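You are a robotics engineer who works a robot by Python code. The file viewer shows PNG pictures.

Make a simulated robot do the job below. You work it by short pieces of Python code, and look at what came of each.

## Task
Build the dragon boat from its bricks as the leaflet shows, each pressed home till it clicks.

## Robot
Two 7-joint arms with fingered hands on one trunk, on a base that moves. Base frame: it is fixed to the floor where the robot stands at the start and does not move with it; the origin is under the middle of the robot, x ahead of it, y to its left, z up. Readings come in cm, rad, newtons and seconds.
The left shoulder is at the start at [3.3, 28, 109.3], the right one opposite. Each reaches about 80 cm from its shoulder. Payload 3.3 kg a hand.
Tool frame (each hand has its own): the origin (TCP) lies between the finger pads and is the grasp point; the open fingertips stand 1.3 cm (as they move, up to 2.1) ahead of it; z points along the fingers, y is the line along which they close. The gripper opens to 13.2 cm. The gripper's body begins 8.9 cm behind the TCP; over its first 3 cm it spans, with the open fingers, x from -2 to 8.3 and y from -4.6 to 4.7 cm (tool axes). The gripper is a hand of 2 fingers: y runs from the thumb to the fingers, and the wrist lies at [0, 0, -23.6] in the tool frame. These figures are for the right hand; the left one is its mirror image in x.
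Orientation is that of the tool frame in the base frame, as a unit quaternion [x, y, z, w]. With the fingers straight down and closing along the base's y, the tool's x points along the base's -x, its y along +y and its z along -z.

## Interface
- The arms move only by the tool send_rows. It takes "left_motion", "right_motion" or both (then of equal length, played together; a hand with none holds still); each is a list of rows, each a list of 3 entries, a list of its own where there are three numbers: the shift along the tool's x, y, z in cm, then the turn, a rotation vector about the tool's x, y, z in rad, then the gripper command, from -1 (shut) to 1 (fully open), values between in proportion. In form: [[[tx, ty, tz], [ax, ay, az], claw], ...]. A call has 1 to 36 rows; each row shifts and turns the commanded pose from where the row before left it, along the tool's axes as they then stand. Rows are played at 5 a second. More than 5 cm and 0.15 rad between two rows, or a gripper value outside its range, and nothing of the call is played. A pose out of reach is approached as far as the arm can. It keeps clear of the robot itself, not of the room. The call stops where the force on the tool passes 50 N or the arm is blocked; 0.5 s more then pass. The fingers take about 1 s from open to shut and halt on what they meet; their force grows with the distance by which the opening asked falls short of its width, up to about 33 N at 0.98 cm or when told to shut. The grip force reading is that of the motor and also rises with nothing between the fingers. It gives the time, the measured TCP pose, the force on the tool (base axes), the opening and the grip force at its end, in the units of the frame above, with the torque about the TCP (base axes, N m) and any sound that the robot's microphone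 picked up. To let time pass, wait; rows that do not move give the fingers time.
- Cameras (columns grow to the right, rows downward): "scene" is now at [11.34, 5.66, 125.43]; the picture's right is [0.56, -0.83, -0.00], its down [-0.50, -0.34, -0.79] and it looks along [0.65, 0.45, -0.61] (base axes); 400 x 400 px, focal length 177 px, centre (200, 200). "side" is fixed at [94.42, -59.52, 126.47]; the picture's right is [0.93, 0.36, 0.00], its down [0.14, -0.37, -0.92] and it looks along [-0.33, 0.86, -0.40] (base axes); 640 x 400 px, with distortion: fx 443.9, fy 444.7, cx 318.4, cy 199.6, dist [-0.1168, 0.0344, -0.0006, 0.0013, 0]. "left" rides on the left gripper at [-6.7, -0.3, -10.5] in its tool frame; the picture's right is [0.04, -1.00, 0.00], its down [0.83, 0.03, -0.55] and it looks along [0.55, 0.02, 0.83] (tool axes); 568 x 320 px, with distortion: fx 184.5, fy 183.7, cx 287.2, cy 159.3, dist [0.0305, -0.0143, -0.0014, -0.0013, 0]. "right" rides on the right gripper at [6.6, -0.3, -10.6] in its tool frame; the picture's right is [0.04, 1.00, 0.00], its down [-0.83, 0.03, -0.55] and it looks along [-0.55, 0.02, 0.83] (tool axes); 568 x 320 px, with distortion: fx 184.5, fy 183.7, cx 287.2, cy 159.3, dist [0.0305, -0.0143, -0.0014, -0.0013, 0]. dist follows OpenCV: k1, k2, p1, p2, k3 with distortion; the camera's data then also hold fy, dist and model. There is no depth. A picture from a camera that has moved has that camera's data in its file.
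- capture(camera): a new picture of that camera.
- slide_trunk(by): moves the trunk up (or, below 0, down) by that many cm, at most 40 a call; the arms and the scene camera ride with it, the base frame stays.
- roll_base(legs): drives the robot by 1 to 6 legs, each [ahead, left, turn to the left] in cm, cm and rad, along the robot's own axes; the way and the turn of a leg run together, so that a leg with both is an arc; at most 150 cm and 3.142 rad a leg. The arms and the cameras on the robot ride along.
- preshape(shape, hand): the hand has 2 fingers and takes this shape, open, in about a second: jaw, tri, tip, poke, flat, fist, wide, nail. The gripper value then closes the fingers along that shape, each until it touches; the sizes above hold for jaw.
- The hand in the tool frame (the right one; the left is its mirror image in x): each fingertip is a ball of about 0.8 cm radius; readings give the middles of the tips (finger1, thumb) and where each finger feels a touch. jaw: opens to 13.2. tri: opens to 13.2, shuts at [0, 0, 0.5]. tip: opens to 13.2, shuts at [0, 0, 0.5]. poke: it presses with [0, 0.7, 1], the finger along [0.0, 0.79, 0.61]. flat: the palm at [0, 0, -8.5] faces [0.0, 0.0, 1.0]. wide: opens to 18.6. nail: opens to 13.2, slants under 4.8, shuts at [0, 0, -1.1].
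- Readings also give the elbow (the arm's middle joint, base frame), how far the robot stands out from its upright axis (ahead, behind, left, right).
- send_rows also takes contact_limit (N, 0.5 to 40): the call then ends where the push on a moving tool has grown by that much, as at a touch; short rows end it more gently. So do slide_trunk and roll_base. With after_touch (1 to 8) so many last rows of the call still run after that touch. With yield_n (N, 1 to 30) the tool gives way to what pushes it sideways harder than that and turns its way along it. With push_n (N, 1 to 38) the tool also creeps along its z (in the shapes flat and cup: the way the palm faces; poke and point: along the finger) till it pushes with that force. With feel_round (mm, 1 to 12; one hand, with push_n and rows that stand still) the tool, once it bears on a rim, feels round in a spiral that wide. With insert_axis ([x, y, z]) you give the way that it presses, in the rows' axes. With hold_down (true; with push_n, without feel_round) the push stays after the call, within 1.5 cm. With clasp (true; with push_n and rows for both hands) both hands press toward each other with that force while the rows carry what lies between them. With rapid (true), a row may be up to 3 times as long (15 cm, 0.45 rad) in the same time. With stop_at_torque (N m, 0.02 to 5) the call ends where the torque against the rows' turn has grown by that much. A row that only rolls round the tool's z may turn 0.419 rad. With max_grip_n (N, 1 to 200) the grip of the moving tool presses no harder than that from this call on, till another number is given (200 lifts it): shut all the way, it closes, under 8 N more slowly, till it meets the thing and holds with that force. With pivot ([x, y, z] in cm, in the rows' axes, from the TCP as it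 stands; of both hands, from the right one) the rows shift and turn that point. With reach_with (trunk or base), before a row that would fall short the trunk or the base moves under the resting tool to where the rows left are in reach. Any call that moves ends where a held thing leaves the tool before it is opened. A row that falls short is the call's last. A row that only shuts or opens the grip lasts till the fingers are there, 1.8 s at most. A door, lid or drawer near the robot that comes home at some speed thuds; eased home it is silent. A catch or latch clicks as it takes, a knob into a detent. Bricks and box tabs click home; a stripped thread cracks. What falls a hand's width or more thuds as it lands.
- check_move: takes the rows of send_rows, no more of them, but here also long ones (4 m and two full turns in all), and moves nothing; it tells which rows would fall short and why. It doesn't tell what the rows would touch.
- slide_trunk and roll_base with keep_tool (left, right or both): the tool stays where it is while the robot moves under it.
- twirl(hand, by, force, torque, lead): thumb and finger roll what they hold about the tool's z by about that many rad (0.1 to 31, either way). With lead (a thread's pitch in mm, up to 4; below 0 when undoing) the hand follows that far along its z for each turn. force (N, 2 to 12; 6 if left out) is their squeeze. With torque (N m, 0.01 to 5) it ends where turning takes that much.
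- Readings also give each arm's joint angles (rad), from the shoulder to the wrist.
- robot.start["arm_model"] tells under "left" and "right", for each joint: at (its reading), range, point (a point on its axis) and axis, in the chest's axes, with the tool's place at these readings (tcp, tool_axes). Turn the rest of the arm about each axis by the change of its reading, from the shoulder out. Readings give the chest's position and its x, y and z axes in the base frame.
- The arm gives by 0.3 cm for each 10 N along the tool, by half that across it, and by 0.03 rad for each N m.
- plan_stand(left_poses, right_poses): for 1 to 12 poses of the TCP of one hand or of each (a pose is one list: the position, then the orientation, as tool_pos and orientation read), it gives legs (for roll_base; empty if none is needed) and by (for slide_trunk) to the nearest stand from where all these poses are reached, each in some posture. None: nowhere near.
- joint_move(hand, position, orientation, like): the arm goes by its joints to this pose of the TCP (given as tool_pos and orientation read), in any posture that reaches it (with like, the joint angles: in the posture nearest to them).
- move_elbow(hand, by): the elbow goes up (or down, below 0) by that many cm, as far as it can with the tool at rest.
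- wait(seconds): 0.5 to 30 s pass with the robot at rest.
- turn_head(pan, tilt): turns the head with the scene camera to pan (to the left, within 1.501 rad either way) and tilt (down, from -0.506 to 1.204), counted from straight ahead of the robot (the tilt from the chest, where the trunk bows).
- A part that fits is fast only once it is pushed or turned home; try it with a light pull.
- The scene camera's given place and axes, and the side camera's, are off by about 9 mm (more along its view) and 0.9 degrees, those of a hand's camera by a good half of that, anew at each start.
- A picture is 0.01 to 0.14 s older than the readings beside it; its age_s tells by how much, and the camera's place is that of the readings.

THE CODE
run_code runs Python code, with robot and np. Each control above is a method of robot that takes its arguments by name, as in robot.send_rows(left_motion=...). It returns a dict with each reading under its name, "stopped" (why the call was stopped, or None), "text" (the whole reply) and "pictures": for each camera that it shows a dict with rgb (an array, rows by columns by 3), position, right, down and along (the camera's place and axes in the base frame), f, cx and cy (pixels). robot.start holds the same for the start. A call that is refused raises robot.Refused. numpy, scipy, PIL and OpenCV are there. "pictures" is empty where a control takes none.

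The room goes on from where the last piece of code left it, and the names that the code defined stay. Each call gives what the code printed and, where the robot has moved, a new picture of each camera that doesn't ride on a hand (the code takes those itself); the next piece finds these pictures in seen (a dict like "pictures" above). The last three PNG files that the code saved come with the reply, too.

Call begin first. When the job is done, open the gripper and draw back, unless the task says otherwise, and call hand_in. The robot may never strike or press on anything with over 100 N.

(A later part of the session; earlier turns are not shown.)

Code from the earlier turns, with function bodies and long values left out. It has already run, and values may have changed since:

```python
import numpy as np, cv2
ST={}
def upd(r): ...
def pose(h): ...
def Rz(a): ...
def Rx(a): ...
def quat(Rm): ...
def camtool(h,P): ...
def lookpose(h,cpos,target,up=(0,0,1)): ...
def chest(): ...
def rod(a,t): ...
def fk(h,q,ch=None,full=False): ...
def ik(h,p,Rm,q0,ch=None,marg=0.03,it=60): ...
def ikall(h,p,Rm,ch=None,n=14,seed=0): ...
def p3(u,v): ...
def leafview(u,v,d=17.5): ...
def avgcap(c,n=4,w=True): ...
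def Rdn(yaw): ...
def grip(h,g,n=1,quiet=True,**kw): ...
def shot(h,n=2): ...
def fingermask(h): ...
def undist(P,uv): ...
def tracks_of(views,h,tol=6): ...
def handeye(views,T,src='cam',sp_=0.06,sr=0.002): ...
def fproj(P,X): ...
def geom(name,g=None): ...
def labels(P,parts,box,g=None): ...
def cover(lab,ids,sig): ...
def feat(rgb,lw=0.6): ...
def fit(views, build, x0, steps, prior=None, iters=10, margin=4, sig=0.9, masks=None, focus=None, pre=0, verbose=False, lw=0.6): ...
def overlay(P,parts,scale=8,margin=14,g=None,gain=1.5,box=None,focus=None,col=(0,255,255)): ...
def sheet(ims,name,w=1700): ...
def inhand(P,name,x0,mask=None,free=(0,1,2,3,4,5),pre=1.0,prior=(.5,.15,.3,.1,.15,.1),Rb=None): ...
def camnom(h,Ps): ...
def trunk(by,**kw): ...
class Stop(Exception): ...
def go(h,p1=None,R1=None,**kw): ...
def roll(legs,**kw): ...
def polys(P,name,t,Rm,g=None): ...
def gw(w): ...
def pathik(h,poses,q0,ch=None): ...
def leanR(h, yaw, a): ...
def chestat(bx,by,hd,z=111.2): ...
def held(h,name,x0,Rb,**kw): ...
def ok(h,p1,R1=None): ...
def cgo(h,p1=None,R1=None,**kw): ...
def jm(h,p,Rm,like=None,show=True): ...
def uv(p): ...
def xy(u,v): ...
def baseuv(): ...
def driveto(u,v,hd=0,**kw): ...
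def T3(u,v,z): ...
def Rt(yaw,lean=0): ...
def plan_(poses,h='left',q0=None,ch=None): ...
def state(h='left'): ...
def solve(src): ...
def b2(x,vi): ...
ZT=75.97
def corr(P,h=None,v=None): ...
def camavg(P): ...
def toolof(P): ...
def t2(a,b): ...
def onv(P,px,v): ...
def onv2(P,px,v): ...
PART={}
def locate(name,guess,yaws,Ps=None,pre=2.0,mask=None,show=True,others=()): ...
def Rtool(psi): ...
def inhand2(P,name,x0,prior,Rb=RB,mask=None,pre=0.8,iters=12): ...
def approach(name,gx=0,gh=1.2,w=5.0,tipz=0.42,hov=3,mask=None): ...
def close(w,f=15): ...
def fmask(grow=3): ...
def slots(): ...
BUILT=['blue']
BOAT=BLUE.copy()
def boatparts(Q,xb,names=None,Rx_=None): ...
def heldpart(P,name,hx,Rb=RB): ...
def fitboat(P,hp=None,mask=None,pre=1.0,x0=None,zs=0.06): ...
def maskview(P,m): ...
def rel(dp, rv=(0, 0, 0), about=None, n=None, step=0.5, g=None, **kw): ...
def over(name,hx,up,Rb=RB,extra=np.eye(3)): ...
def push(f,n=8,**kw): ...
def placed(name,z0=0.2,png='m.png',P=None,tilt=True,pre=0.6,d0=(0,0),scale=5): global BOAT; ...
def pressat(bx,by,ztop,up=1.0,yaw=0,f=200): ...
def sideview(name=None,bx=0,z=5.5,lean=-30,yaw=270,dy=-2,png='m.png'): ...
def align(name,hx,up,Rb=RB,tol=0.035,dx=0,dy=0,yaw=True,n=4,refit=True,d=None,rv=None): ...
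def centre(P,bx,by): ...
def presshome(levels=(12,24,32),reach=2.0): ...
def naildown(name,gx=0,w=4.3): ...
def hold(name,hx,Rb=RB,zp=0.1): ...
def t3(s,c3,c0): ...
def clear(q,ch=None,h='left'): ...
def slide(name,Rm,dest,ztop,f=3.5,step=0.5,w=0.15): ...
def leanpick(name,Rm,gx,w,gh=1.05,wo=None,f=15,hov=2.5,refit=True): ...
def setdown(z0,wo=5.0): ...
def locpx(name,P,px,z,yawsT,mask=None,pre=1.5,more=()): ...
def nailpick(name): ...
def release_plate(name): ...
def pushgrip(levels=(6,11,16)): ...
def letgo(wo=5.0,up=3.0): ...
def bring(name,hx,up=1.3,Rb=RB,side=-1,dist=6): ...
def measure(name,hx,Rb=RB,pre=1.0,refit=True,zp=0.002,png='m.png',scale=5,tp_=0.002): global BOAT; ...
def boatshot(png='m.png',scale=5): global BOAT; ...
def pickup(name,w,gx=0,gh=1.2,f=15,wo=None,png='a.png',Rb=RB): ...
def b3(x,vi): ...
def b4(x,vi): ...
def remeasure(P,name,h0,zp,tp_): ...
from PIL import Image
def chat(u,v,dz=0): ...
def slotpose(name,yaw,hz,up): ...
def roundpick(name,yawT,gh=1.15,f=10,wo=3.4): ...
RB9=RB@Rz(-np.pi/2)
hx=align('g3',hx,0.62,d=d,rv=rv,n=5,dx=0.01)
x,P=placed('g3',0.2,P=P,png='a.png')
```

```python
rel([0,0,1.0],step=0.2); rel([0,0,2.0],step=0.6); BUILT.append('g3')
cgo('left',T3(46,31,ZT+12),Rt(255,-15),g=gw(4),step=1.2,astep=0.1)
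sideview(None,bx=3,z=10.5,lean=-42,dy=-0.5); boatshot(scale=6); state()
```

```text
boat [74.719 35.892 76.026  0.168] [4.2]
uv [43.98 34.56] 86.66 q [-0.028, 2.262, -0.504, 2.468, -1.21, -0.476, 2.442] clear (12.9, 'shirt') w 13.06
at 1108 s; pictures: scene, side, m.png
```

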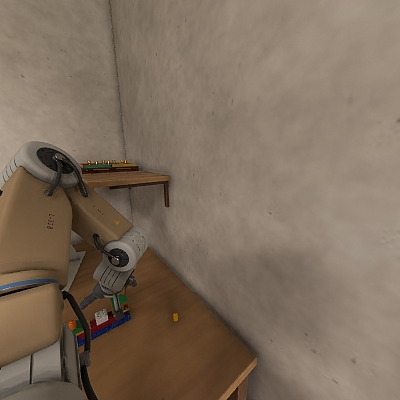

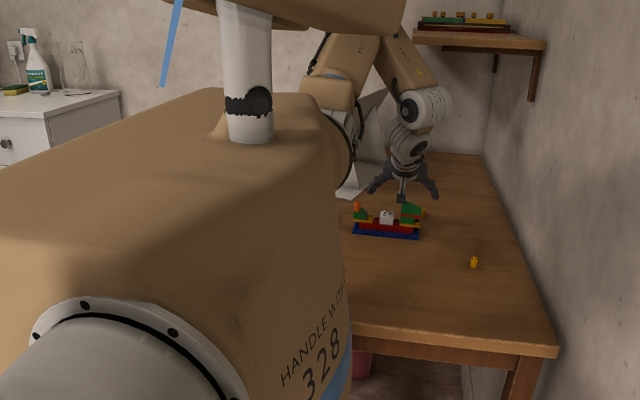

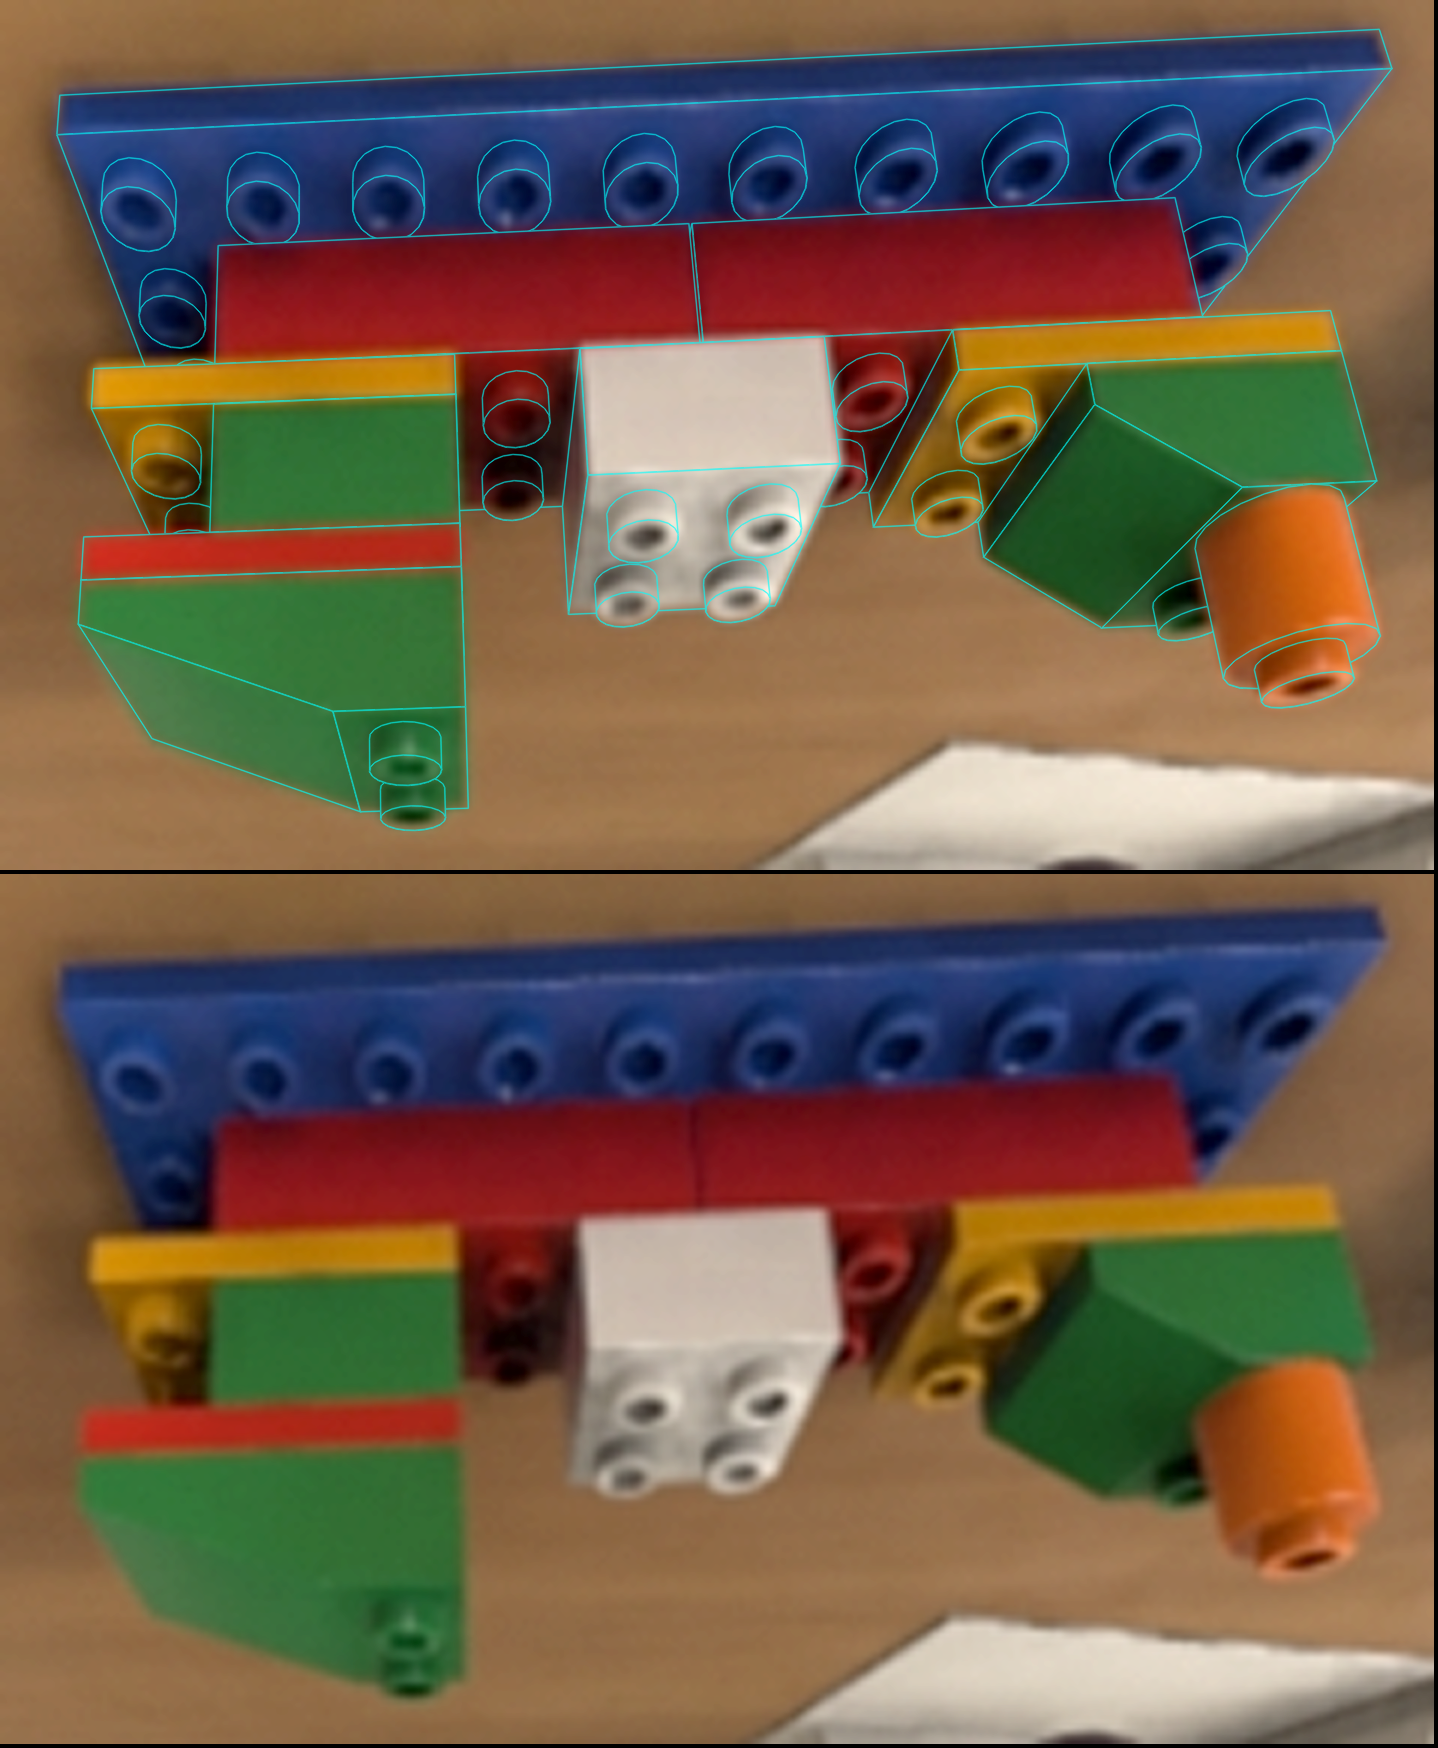

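```python
cgo('left',T3(47,27,ZT+12),Rt(255,-10),g=gw(3.4),step=1.5); state()
PART['yc1'],PART['yc2']=PART['yc2'],PART['yc1']
xc=PART['yc1']; print(uv(xc))
for b in [(27,-29,0),(30,-29,0),(33,-30,0),(33,-30,-4)]:
    for yaw in (240,):
        print(b,yaw); ch=chat(*b)
        plan_([(T3(55.5,28,ZT+7),Rt(yaw)),(T3(55,40,ZT+4),Rt(yaw)),(np.r_[xc[:2],ZT+4.0],Rt(yaw)),(np.r_[xc[:2],ZT+1.55],Rt(yaw)),slotpose('yc1',270,1.55,1.3)],ch=ch)
```

```text
uv [46.8  27.09] 87.99 q [0.401, 2.306, -0.607, 2.26, -1.019, 0.243, 1.759] clear (16.1, 'shelf') w 4.01
[49.531 45.73 ]
(27, -29, 0) 240
[55.5 28. ] 83.0 e 0.01 m 0.45 [-0.19  2.11 -0.2   1.77 -0.98  0.42  1.39] (10.8, 'wall')
[55. 40.] 80.0 e 0.0 m 0.49 [-0.57  2.08 -0.23  1.18 -0.8   0.7   1.07] (6.4, 'shelf')
[49.5 45.7] 80.0 e 0.0 m 0.55 [-0.57  2.01 -0.43  0.99 -0.68  0.85  0.94] (4.3, 'shelf')
[49.5 45.7] 77.5 e 0.01 m 0.49 [-0.66  1.99 -0.39  0.98 -0.59  0.83  1.  ] (6.1, 'shelf')
[44.6 35.9] 86.5 e 0.01 m 0.37 [ 0.31  2.2  -0.8   1.7  -0.99  0.54  1.52] (5.0, 'shelf')
(30, -29, 0) 240
[55.5 28. ] 83.0 e 0.01 m 0.45 [-0.01  2.11 -0.38  1.87 -0.97  0.39  1.38] (10.8, 'wall')
[55. 40.] 80.0 e 0.01 m 0.54 [-0.36  2.03 -0.36  1.28 -0.85  0.62  1.01] (5.9, 'shelf')
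[49.5 45.7] 80.0 e 0.01 m 0.6 [-0.35  1.97 -0.56  1.05 -0.78  0.77  0.84] (3.7, 'shelf')
[49.5 45.7] 77.5 e 0.0 m 0.63 [-0.43  1.93 -0.51  1.04 -0.72  0.75  0.87] (5.5, 'shelf')
[44.6 35.9] 86.5 e 0.01 m 0.34 [ 0.44  2.23 -0.93  1.76 -1.    0.52  1.47] (5.0, 'shelf')
(33, -30, 0) 240
[55.5 28. ] 83.0 e 0.01 m 0.44 [ 0.16  2.12 -0.57  1.92 -0.96  0.37  1.33] (10.8, 'wall')
[55. 40.] 80.0 e 0.01 m 0.56 [-0.19  2.   -0.53  1.31 -0.86  0.6   0.95] (5.8, 'shelf')
[49.5 45.7] 80.0 e 0.01 m 0.62 [-0.21  1.95 -0.71  1.05 -0.77  0.78  0.78] (3.8, 'strut')
[49.5 45.7] 77.5 e 0.01 m 0.66 [-0.28  1.9  -0.67  1.04 -0.73  0.75  0.8 ] (5.5, 'strut')
[44.6 35.9] 86.5 e 0.01 m 0.3 [ 0.52  2.26 -1.05  1.75 -0.99  0.52  1.39] (5.0, 'shelf')
(33, -30, -4) 240
[55.5 28. ] 83.0 e 0.01 m 0.36 [ 0.19  2.21 -0.53  1.91 -1.01  0.48  1.31] (10.8, 'wall')
[55. 40.] 80.0 e 0.01 m 0.48 [-0.14  2.09 -0.57  1.32 -0.89  0.68  0.94] (6.3, 'shelf')
[49.5 45.7] 80.0 e 0.01 m 0.53 [-0.17  2.04 -0.76  1.06 -0.8   0.86  0.76] (4.3, 'strut')
[49.5 45.7] 77.5 e 0.01 m 0.58 [-0.19  1.99 -0.75  1.06 -0.76  0.81  0.79] (6.0, 'strut')
[44.6 35.9] 86.5 e 0.02 m 0.23 [ 0.48  2.34 -0.97  1.72 -1.05  0.63  1.35] (5.2, 'shelf')
at 1110 s; pictures: scene, side
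```

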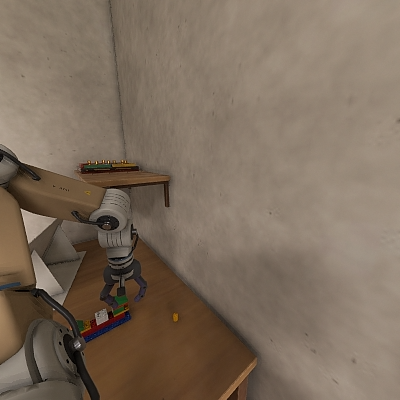

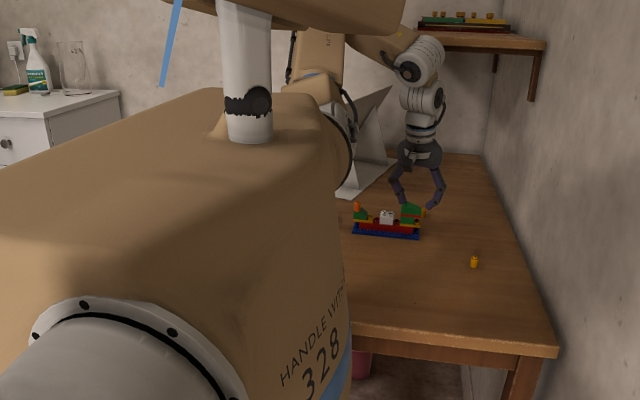

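```python
for p in [T3(56,28,ZT+9),T3(56,38,ZT+5),T3(54,42.5,ZT+4.3)]:
    cgo('left',p,Rt(240),g=gw(3.4),step=1.2,astep=0.07); state()
P=shot('left'); x=locate('yc1',PART['yc1'],[0],Ps=[P],pre=1.5,mask=fmask(0)); Image.fromarray(cv2.resize(np.ascontiguousarray(P['rgb']),None,fx=2,fy=2)).save('l.png')
```

```text
uv [55.79 27.96] 84.88 q [-0.161, 2.168, -0.225, 1.763, -0.976, 0.485, 1.393] clear (10.6, 'wall') w 3.53
uv [56.02 38.22] 81.09 q [-0.494, 2.105, -0.232, 1.281, -0.834, 0.651, 1.115] clear (6.8, 'shelf') w 3.53
uv [54.11 42.48] 80.01 q [-0.606, 2.063, -0.272, 1.077, -0.761, 0.777, 1.012] clear (5.1, 'shelf') w 3.53
yc1 [81.678 47.847  0.236] uv [49.56  45.691] yawT 3.1 res 2.5
at 1116 s; pictures: scene, side, loc.png, l.png
```

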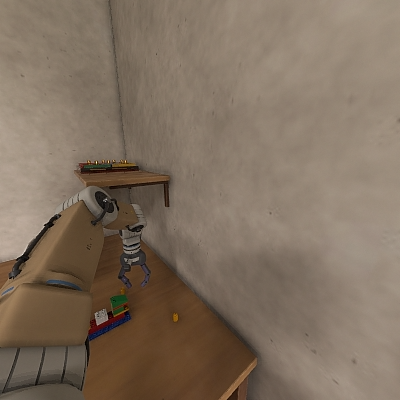

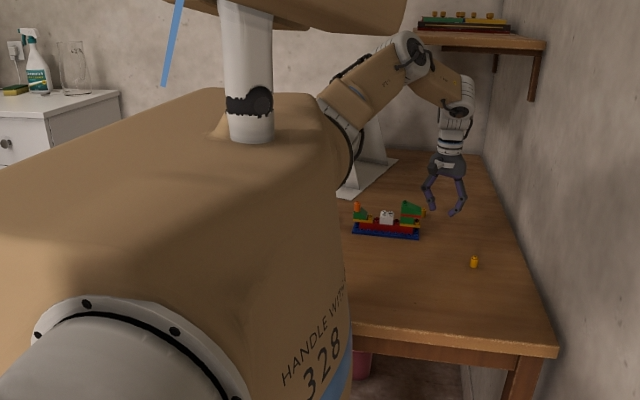

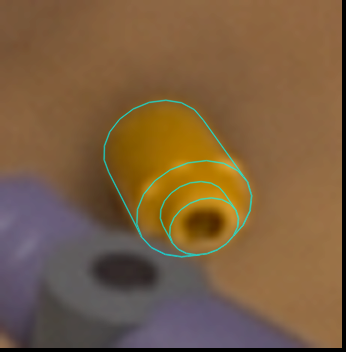

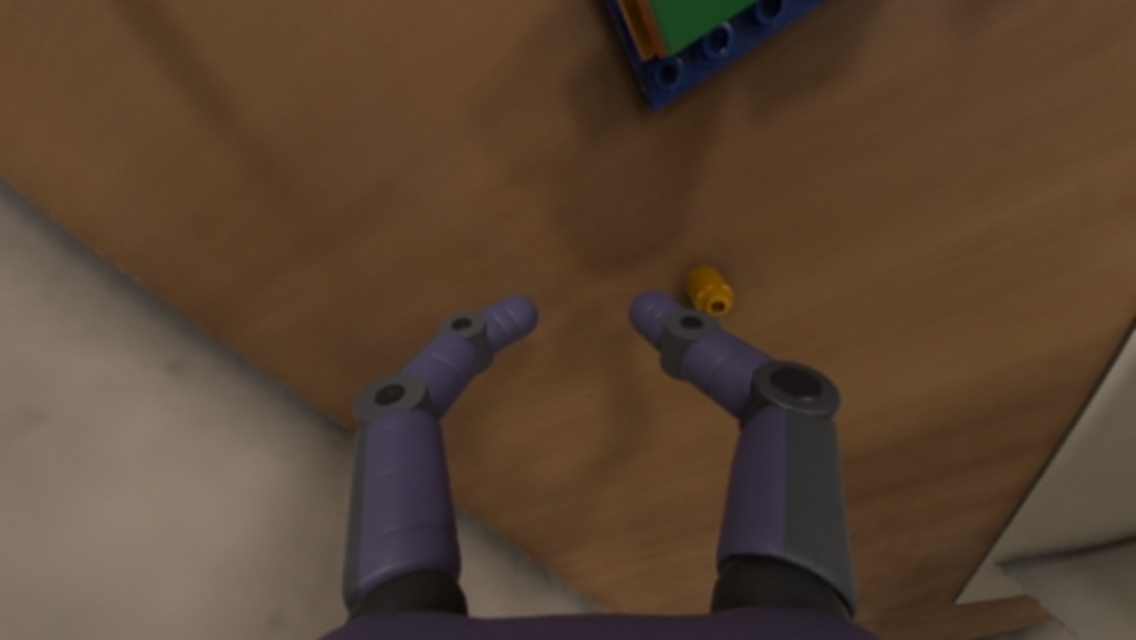

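```python
hx=roundpick('yc1',240); state()
```

```text
yc1 [81.736 47.801  1.479] uv [49.609 45.635] yawT 74.3 res 2.4
err (tool axes) [0.122 0.038 0.061] [[0.03, 2.48, 0.5], [0.02, -2.57, 0.39]]
yc1 [81.71  47.839  1.399] uv [49.59  45.678] yawT 69.8 res 2.4
err (tool axes) [ 0.03  -0.001  0.011] [[0.03, 2.48, 0.5], [0.02, -2.57, 0.39]]
closed w 1.33 gf 10.2 [[-0.01, 1.39, 0.44], [0.0, -1.32, 0.48]] [[0.08, 0.77, 0.47], [0.01, -0.76, 0.37]] F [0.4, -0.8, -0.6]
expected [ 0.052 -0.04   1.582]
on table [ 0.183  0.073  1.582 -0.002  0.003 -0.   ]
lifted [ 0.187  0.066  1.582 -0.001  0.004  0.   ] free tilt [0.231 0.03  1.582 0.016 0.033 0.   ] 1.33 [[0.09, 0.87, 0.53], [-0.05, -0.68, 0.36]]
uv [49.58 45.76] 79.55 q [-0.55, 1.993, -0.396, 0.986, -0.747, 0.822, 0.888] clear (4.3, 'shelf') w 1.33
at 1127 s; pictures: scene, side, loc.png, a.png
```

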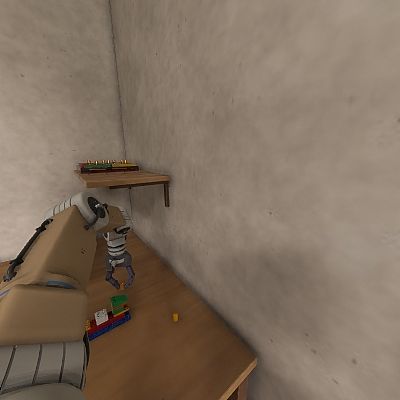

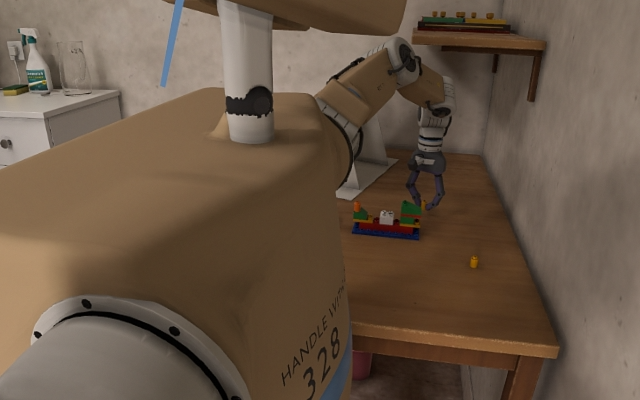

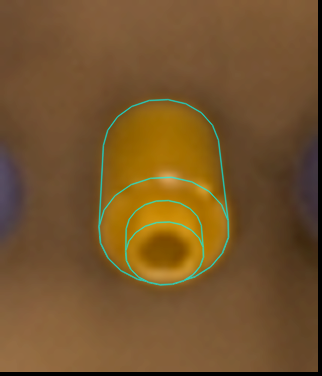

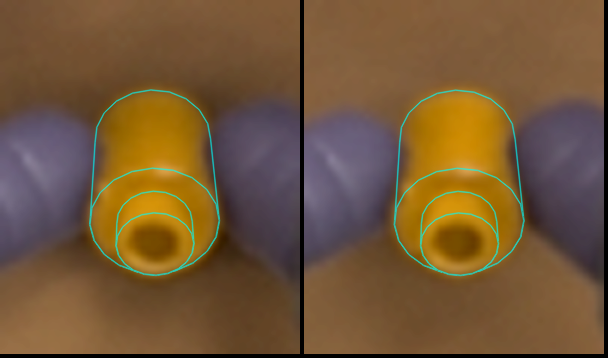

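```python
def chk(name,hx,png='a.png'):
    Pl=shot('left'); h1,im1=inhand2(Pl,name,hx,[.3,.3,.002,.002,.002,.001],mask=fmask(-2)); print('in hand',h1,ST['left_width']); sheet([im1],png); return h1
cgo('left',T3(55,42.5,ZT+4.0),None,step=1.0); upd(robot.wait(seconds=1.0)); h1=chk('yc1',hx)
if abs(h1[0]-hx[0])>0.06: raise Stop('creeps')
cgo('left',T3(56,36,ZT+5.5),None,step=1.0); cgo('left',T3(54,28,ZT+10.7),Rt(255),step=1.0); state()
bring('yc1',h1,Rb=RB9); MG=-2
d,rv,hx,P=measure('yc1',h1,RB9,pre=1.0,zp=0.003); print(ST['left_width'],ST['left_touch'])
```

```text
in hand [ 0.198  0.066  1.582 -0.001  0.005  0.   ] 1.33
uv [54.13 27.99] 86.46 q [-0.028, 2.147, -0.264, 1.812, -1.073, 0.475, 1.616] clear (11.8, 'shelf') w 1.33
uv [44.25 35.84] 86.5 q [0.391, 2.168, -0.815, 1.707, -1.072, 0.503, 1.484] clear (4.9, 'shelf') w 1.33
yc1 offset from slot [-0.263  0.144  1.288] rot [ 0.006 -0.     0.001] | boat [74.66  35.842 76.07   0.168] | in hand [ 0.207  0.051  1.583 -0.     0.006  0.   ] [4.1]
1.33 [[0.08, 0.82, 0.41], [0.15, -0.73, 0.33]]
at 1141 s; pictures: scene, side, a.png, m.png
```

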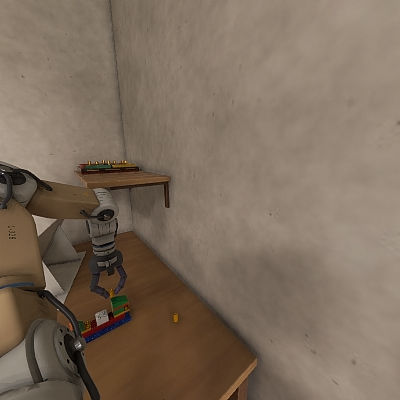

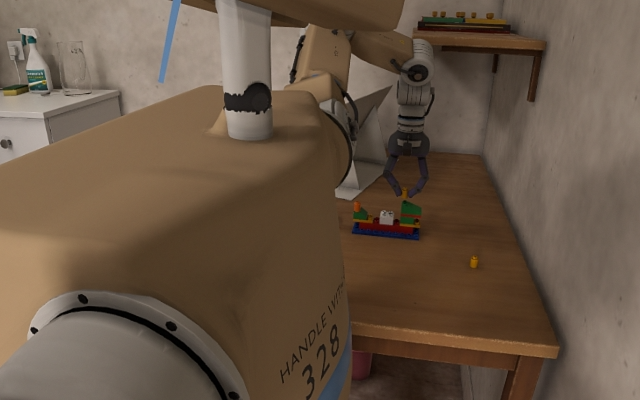

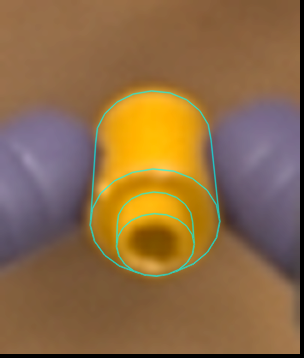

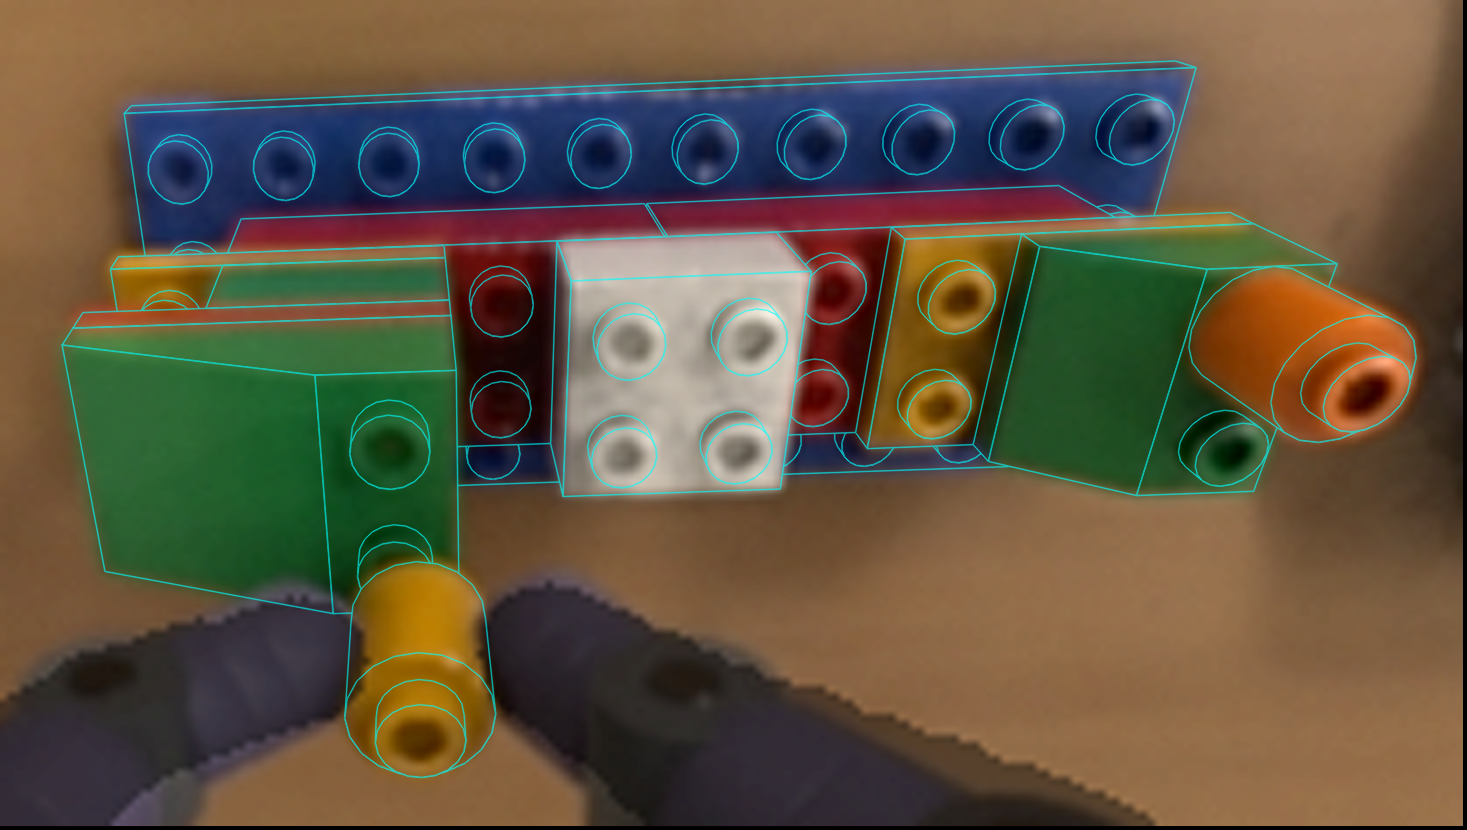

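```python
hx=align('yc1',hx,0.68,Rb=RB9,yaw=False,n=6,d=d,rv=rv)
d,rv,hx,P=measure('yc1',hx,RB9,pre=0.5,zp=0.003)
if np.abs(d[:2]).max()<0.06:
    z0=pose('left')[0][2]
    r=rel([0,0,-0.75],step=0.05,contact_limit=2); print('went down',z0-pose('left')[0][2])
    d,rv,hx2,P=measure('yc1',hx,RB9,pre=0.5,zp=0.003)
```

```text
yc1 offset from slot [0.068 0.129 0.688] rot [ 0.005  0.001 -0.   ] | boat [74.66  35.945 76.113  0.168] | in hand [0.209 0.047 1.583 0.001 0.007 0.   ] [4.7]
yc1 offset from slot [-0.022 -0.039  0.765] rot [ 0.006 -0.    -0.001] | boat [74.702 35.905 75.961  0.167] | in hand [0.203 0.044 1.583 0.001 0.007 0.   ] [4.7]
yc1 offset from slot [ 0.078 -0.019  0.639] rot [0.008 0.002 0.   ] | boat [74.615 35.899 76.103  0.169] | in hand [0.208 0.041 1.583 0.002 0.008 0.   ] [4.8]
yc1 offset from slot [ 0.014 -0.015  0.657] rot [0.008 0.004 0.   ] | boat [74.648 35.867 76.044  0.167] | in hand [0.208 0.04  1.584 0.003 0.008 0.   ] [4.8]
yc1 offset from slot [ 0.01  -0.013  0.655] rot [0.009 0.005 0.   ] | boat [74.65  35.866 76.045  0.167] | in hand [0.209 0.039 1.584 0.003 0.009 0.   ] [4.6]
t=1148.6 stopped=stopped in row 9 (left hand): the force on the tool changed by as much as was asked; the commanded pose now lies on the row's line, as far along as the tool got
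  left p=[78.44, 37.12, 85.49] q=[0.645, 0.764, 0.0, 0.0] F=[0.1, -0.2, 0.9] T=[-0.03, 0.03, -0.03] w=1.34 gf=10.3
  | left_touch: [[0.03, 0.79, 0.5], [0.14, -0.65, 0.46]]
  | left joints allow a turn about the tool's z of: [5.061, -1.571]
  | stopped in row 9 (left hand): the force on the tool changed by as much as was asked; the commanded pose now lies on the row's line, as far along as the tool got
went down 0.3100000000000023
yc1 offset from slot [-0.077 -0.003  0.343] rot [0.01  0.004 0.   ] | boat [74.597 35.86  76.008  0.168] | in hand [0.231 0.022 1.584 0.003 0.01  0.   ] [4.7]
at 1149 s; pictures: scene, side, m.png
```

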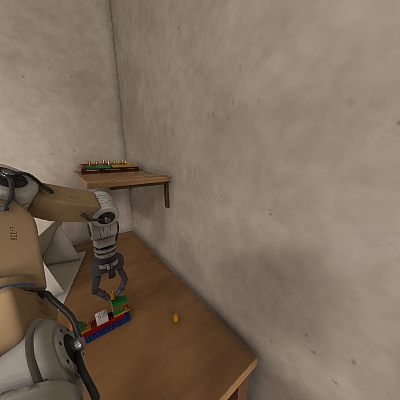

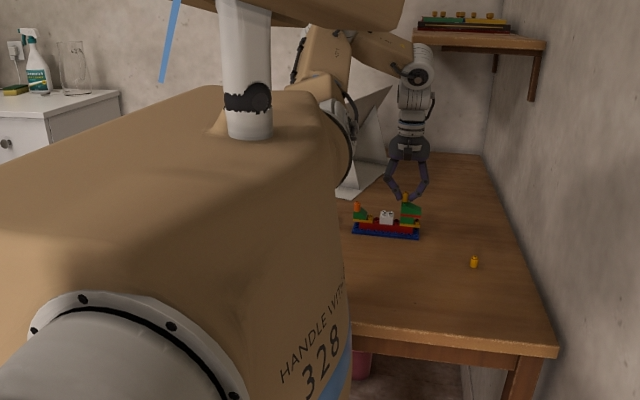

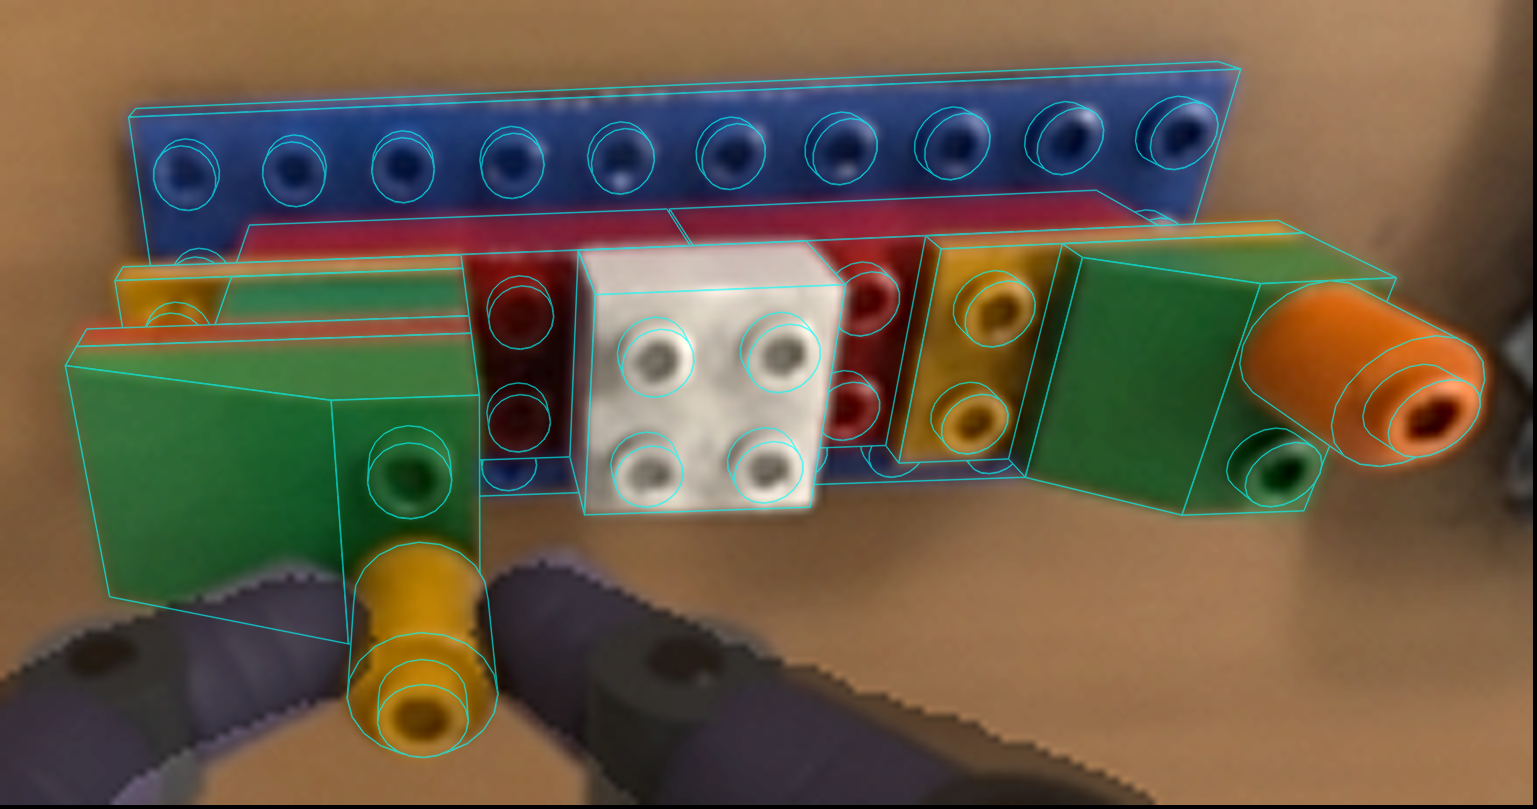

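```python
c=pushgrip((4,7))
d,rv,hx2,P=measure('yc1',hx,RB9,pre=0.5,zp=0.003,tp_=0.02)
```

```text
t=1151.2 stopped=None
  left p=[78.35, 37.04, 85.42] q=[0.645, 0.764, 0.0, 0.0] F=[-0.5, 0.4, 2.8] T=[0.06, 0.02, 0.0] w=1.37 gf=9.9
  | left_mean force: [0.42, -0.45, 3.1]
  | left_touch: [[0.04, 0.84, 0.37], [0.09, -0.73, 0.43]]
  | right_mean force: [0.01, 0.12, 0.02]
  | left joints allow a turn about the tool's z of: [5.061, -1.571]
  dz -0.07 [[-0.05, 1.36, 0.35], [0.0, -1.32, 0.48]]
t=1153.0 stopped=None
  left p=[78.3, 37.05, 85.09] q=[0.645, 0.764, 0.001, 0.0] F=[0.7, 0.1, 6.3] T=[0.01, -0.02, 0.03] w=1.35 gf=9.9
  | left_mean force: [0.3, -0.2, 4.19]
  | left_touch: [[0.14, 0.86, 0.34], [0.07, -0.72, 0.41]]
  | right_mean force: [0.11, -0.22, 0.1]
  | left joints allow a turn about the tool's z of: [5.061, -1.571]
  | heard: click
  dz -0.33 [[-0.05, 1.36, 0.35], [0.0, -1.32, 0.48]]
CLICK
yc1 offset from slot [-0.069  0.182 -0.165] rot [0.037 0.019 0.005] | boat [74.52  35.778 76.054  0.162] | in hand [ 0.348 -0.02   1.584  0.018  0.036  0.   ] [4.7]
at 1154 s; pictures: scene, side, m.png
```

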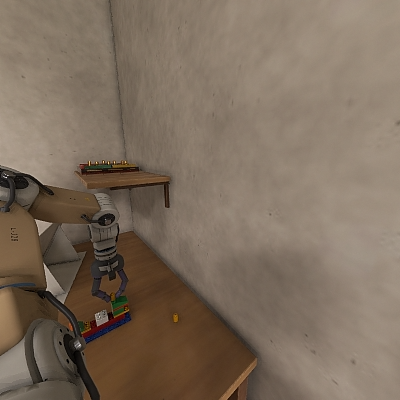

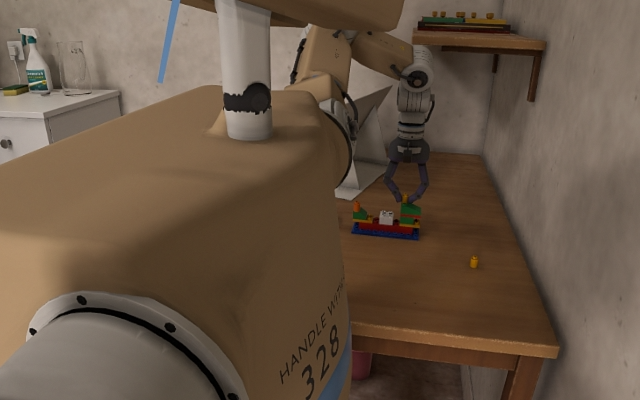

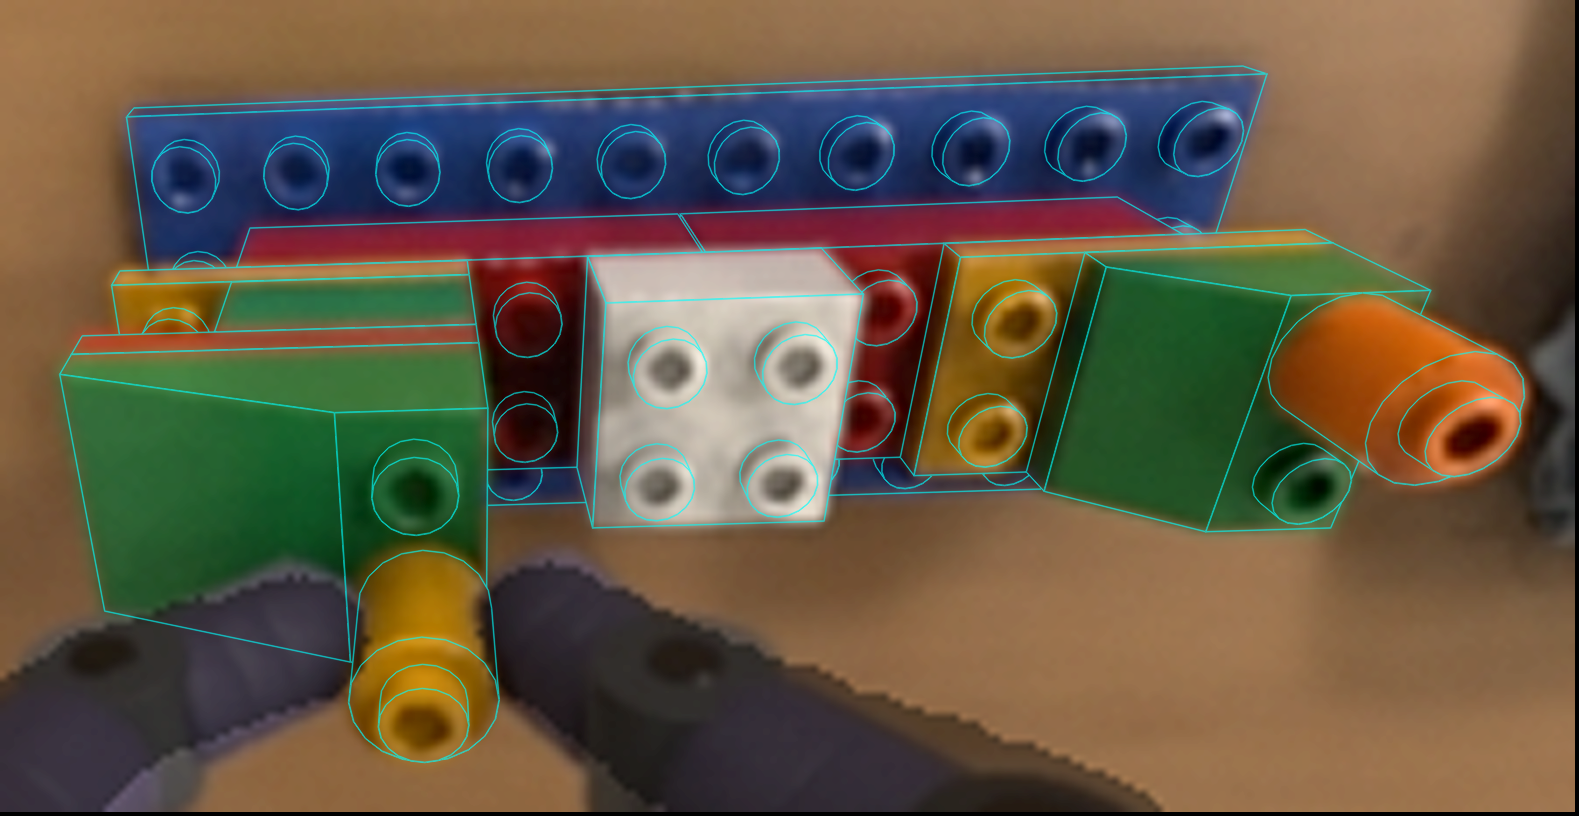

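```python
letgo(wo=3.8,up=1.5); BUILT.append('yc1'); rel([0,-4,1.5],step=0.8); state()
sideview(None,bx=3,z=11.5,lean=-40,dy=-1.0); boatshot(scale=6); state()
cgo('left',T3(50,25,ZT+11),Rt(240,-10),g=gw(3.4),step=1.5)
xc=PART['yc2']; plan_([(np.r_[xc[:2],ZT+5],Rt(200)),(np.r_[xc[:2],ZT+1.5],Rt(200))])
```

```text
F [1.0, -0.5, 3.3]
uv [44.38 31.64] 88.03 q [0.476, 2.227, -0.77, 1.911, -1.114, 0.471, 1.628] clear (7.9, 'shelf') w 3.73
boat [74.633 35.82  76.093  0.165] [4.3]
uv [43.39 34.2 ] 87.47 q [0.079, 2.255, -0.545, 2.48, -1.223, -0.428, 2.384] clear (13.3, 'shirt') w 13.15
[60.3 23.5] 81.0 e 0.02 m 0.41 [-0.52  2.16  0.1   1.75 -0.93  0.38  0.86] (6.0, 'wall')
[60.3 23.5] 77.5 e 0.0 m 0.42 [-0.65  2.14  0.12  1.73 -0.85  0.32  0.88] (6.0, 'wall')
at 1165 s; pictures: scene, side, m.png
```

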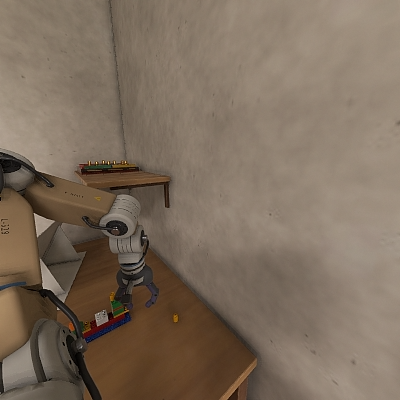

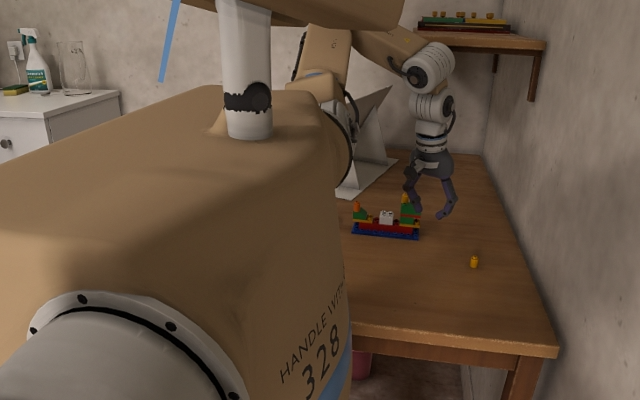

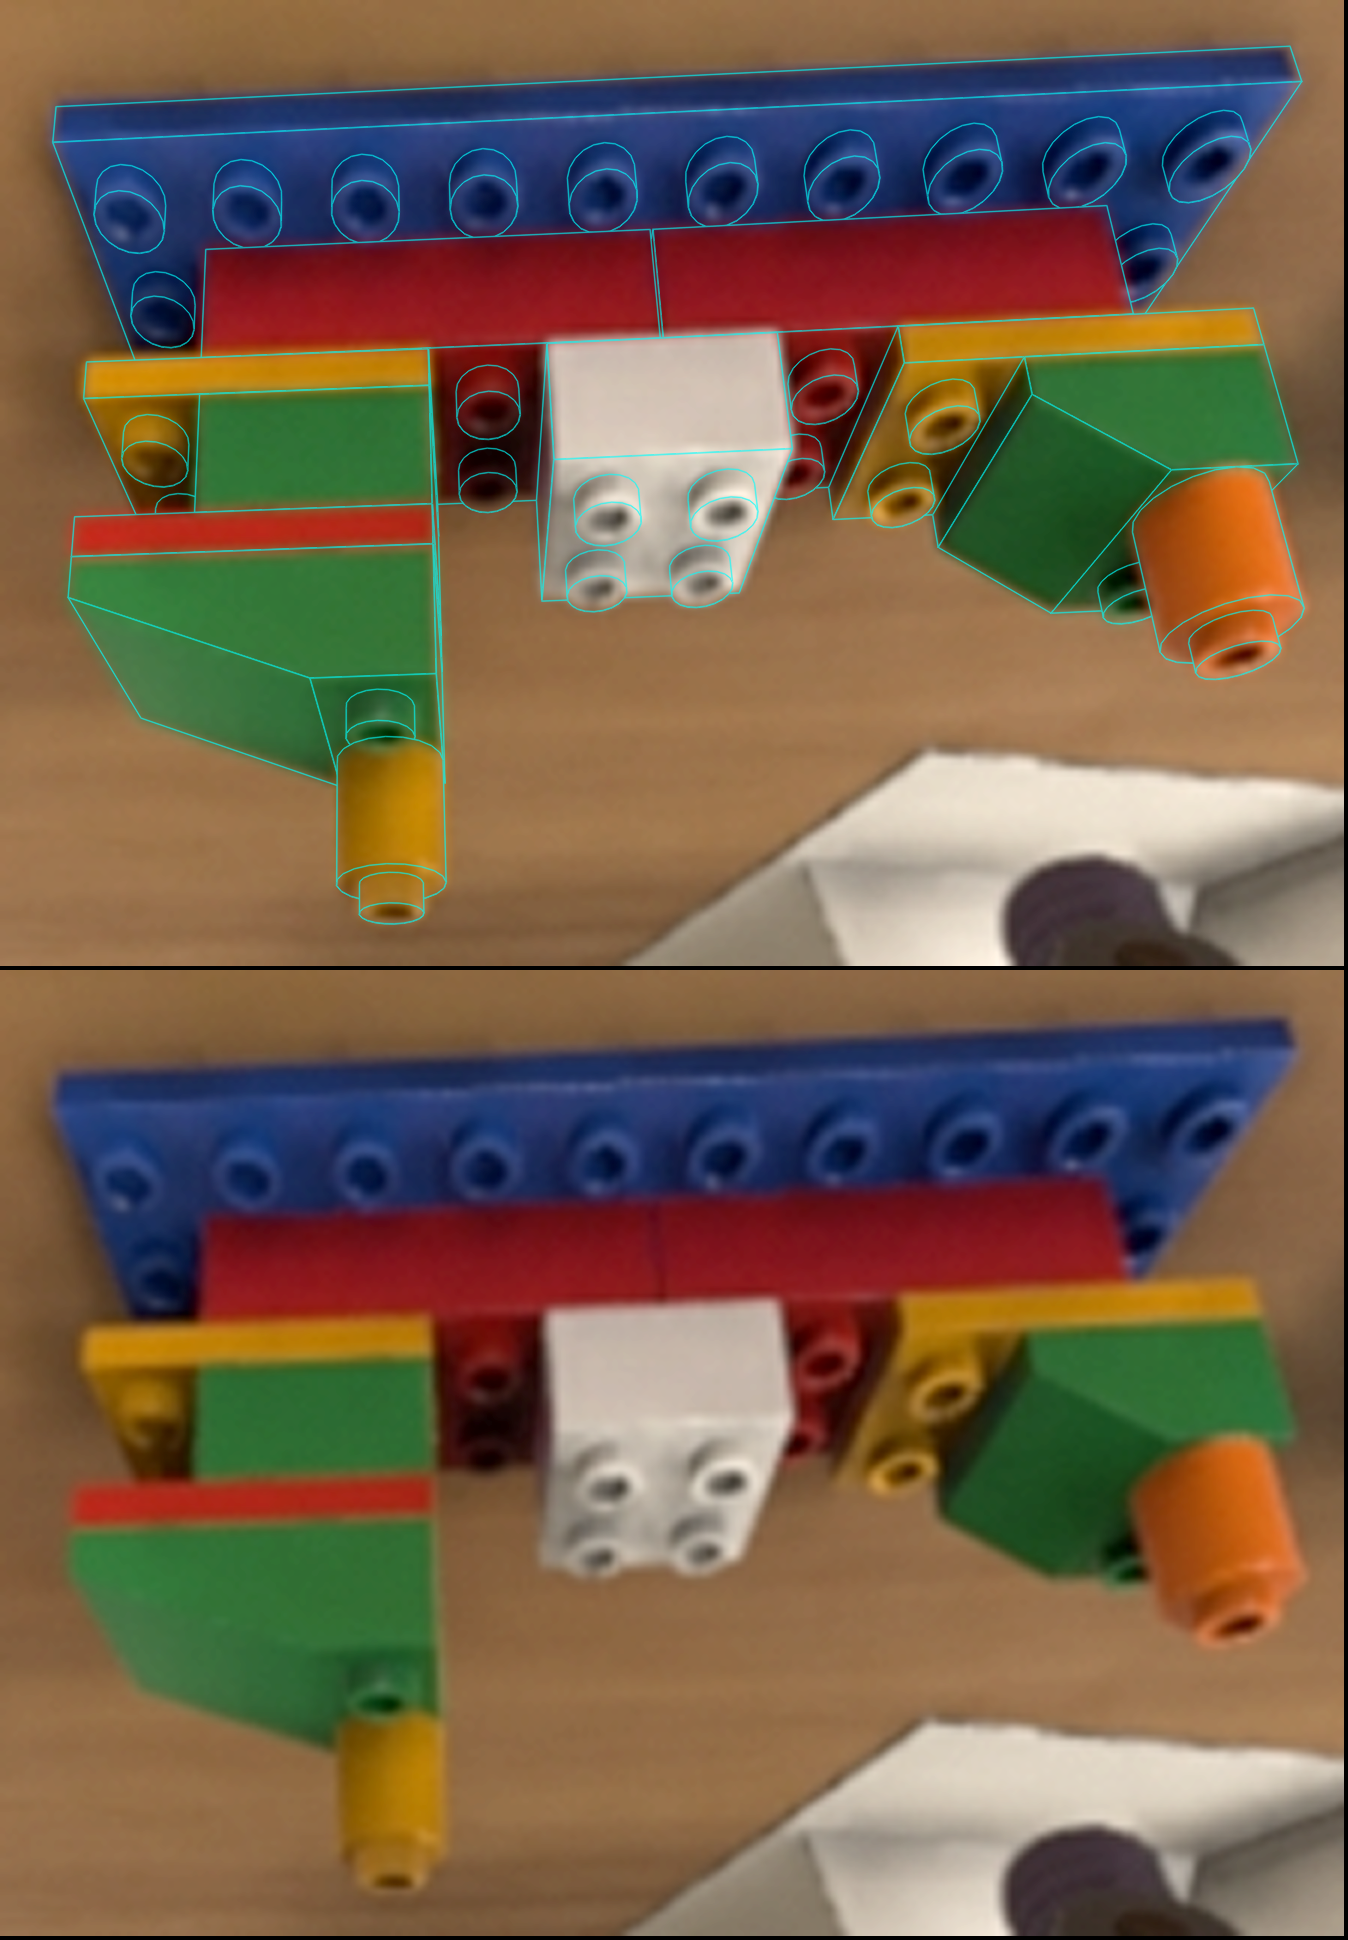

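```python
cgo('left',T3(58,22,ZT+6),Rt(210),g=gw(3.4),step=1.5); state()
P=shot('left'); x=locate('yc2',PART['yc2'],[0],Ps=[P],pre=1.5,mask=fmask(0))
hx=roundpick('yc2',210); state()
```

```text
uv [58.15 22.  ] 81.82 q [-0.374, 2.166, 0.002, 1.902, -0.929, 0.354, 1.114] clear (8.4, 'wall') w 3.35
yc2 [95.931 27.614  0.023] uv [59.927 23.217] yawT -9.1 res 5.7
yc2 [95.779 27.221  0.5  ] uv [59.706 22.859] yawT 18.3 res 5.2
err (tool axes) [-0.196  0.163 -0.013] [[-0.03, 2.47, 0.43], [-0.03, -2.51, 0.46]]
yc2 [95.799 27.188  0.504] uv [59.72  22.822] yawT 18.5 res 5.3
err (tool axes) [-0.031  0.069  0.03 ] [[-0.03, 2.47, 0.43], [-0.03, -2.51, 0.46]]
t=1174.2 stopped=stopped in row 2 (left hand): the held thing left the tool; the commanded pose is now the measured one
  left p=[95.84, 27.23, 77.53] q=[0.939, 0.344, 0.001, 0.0] F=[0.3, 0.5, -0.2] T=[-0.03, 0.04, 0.06] w=2.0 gf=0.1
  | left_mean force: [0.06, -0.12, -0.11]
  | right_mean force: [0.16, 0.07, 0.12]
  | left joints allow a turn about the tool's z of: [4.363, -1.92]
  | stopped in row 2 (left hand): the held thing left the tool; the commanded pose is now the measured one
closed w 1.3 gf 10.2 [[-0.01, 1.26, 0.46], [0.03, -1.4, 0.44]] [[-0.02, 0.72, 0.52], [0.05, -0.75, 0.4]] F [-0.2, -0.3, -0.3]
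expected [-0.067  0.048  1.6  ]
on table [ 0.07   0.023  1.6    0.002 -0.004  0.   ]
lifted [ 0.073  0.034  1.6    0.002 -0.004  0.   ] free tilt [ 0.121  0.086  1.601 -0.025  0.026  0.   ] 1.3 [[0.03, 0.79, 0.52], [-0.03, -0.78, 0.37]]
uv [59.62 22.94] 79.56 q [-0.508, 2.161, 0.044, 1.812, -0.866, 0.335, 1.079] clear (7.2, 'wall') w 1.3
at 1177 s; pictures: scene, side, loc.png, a.png
```

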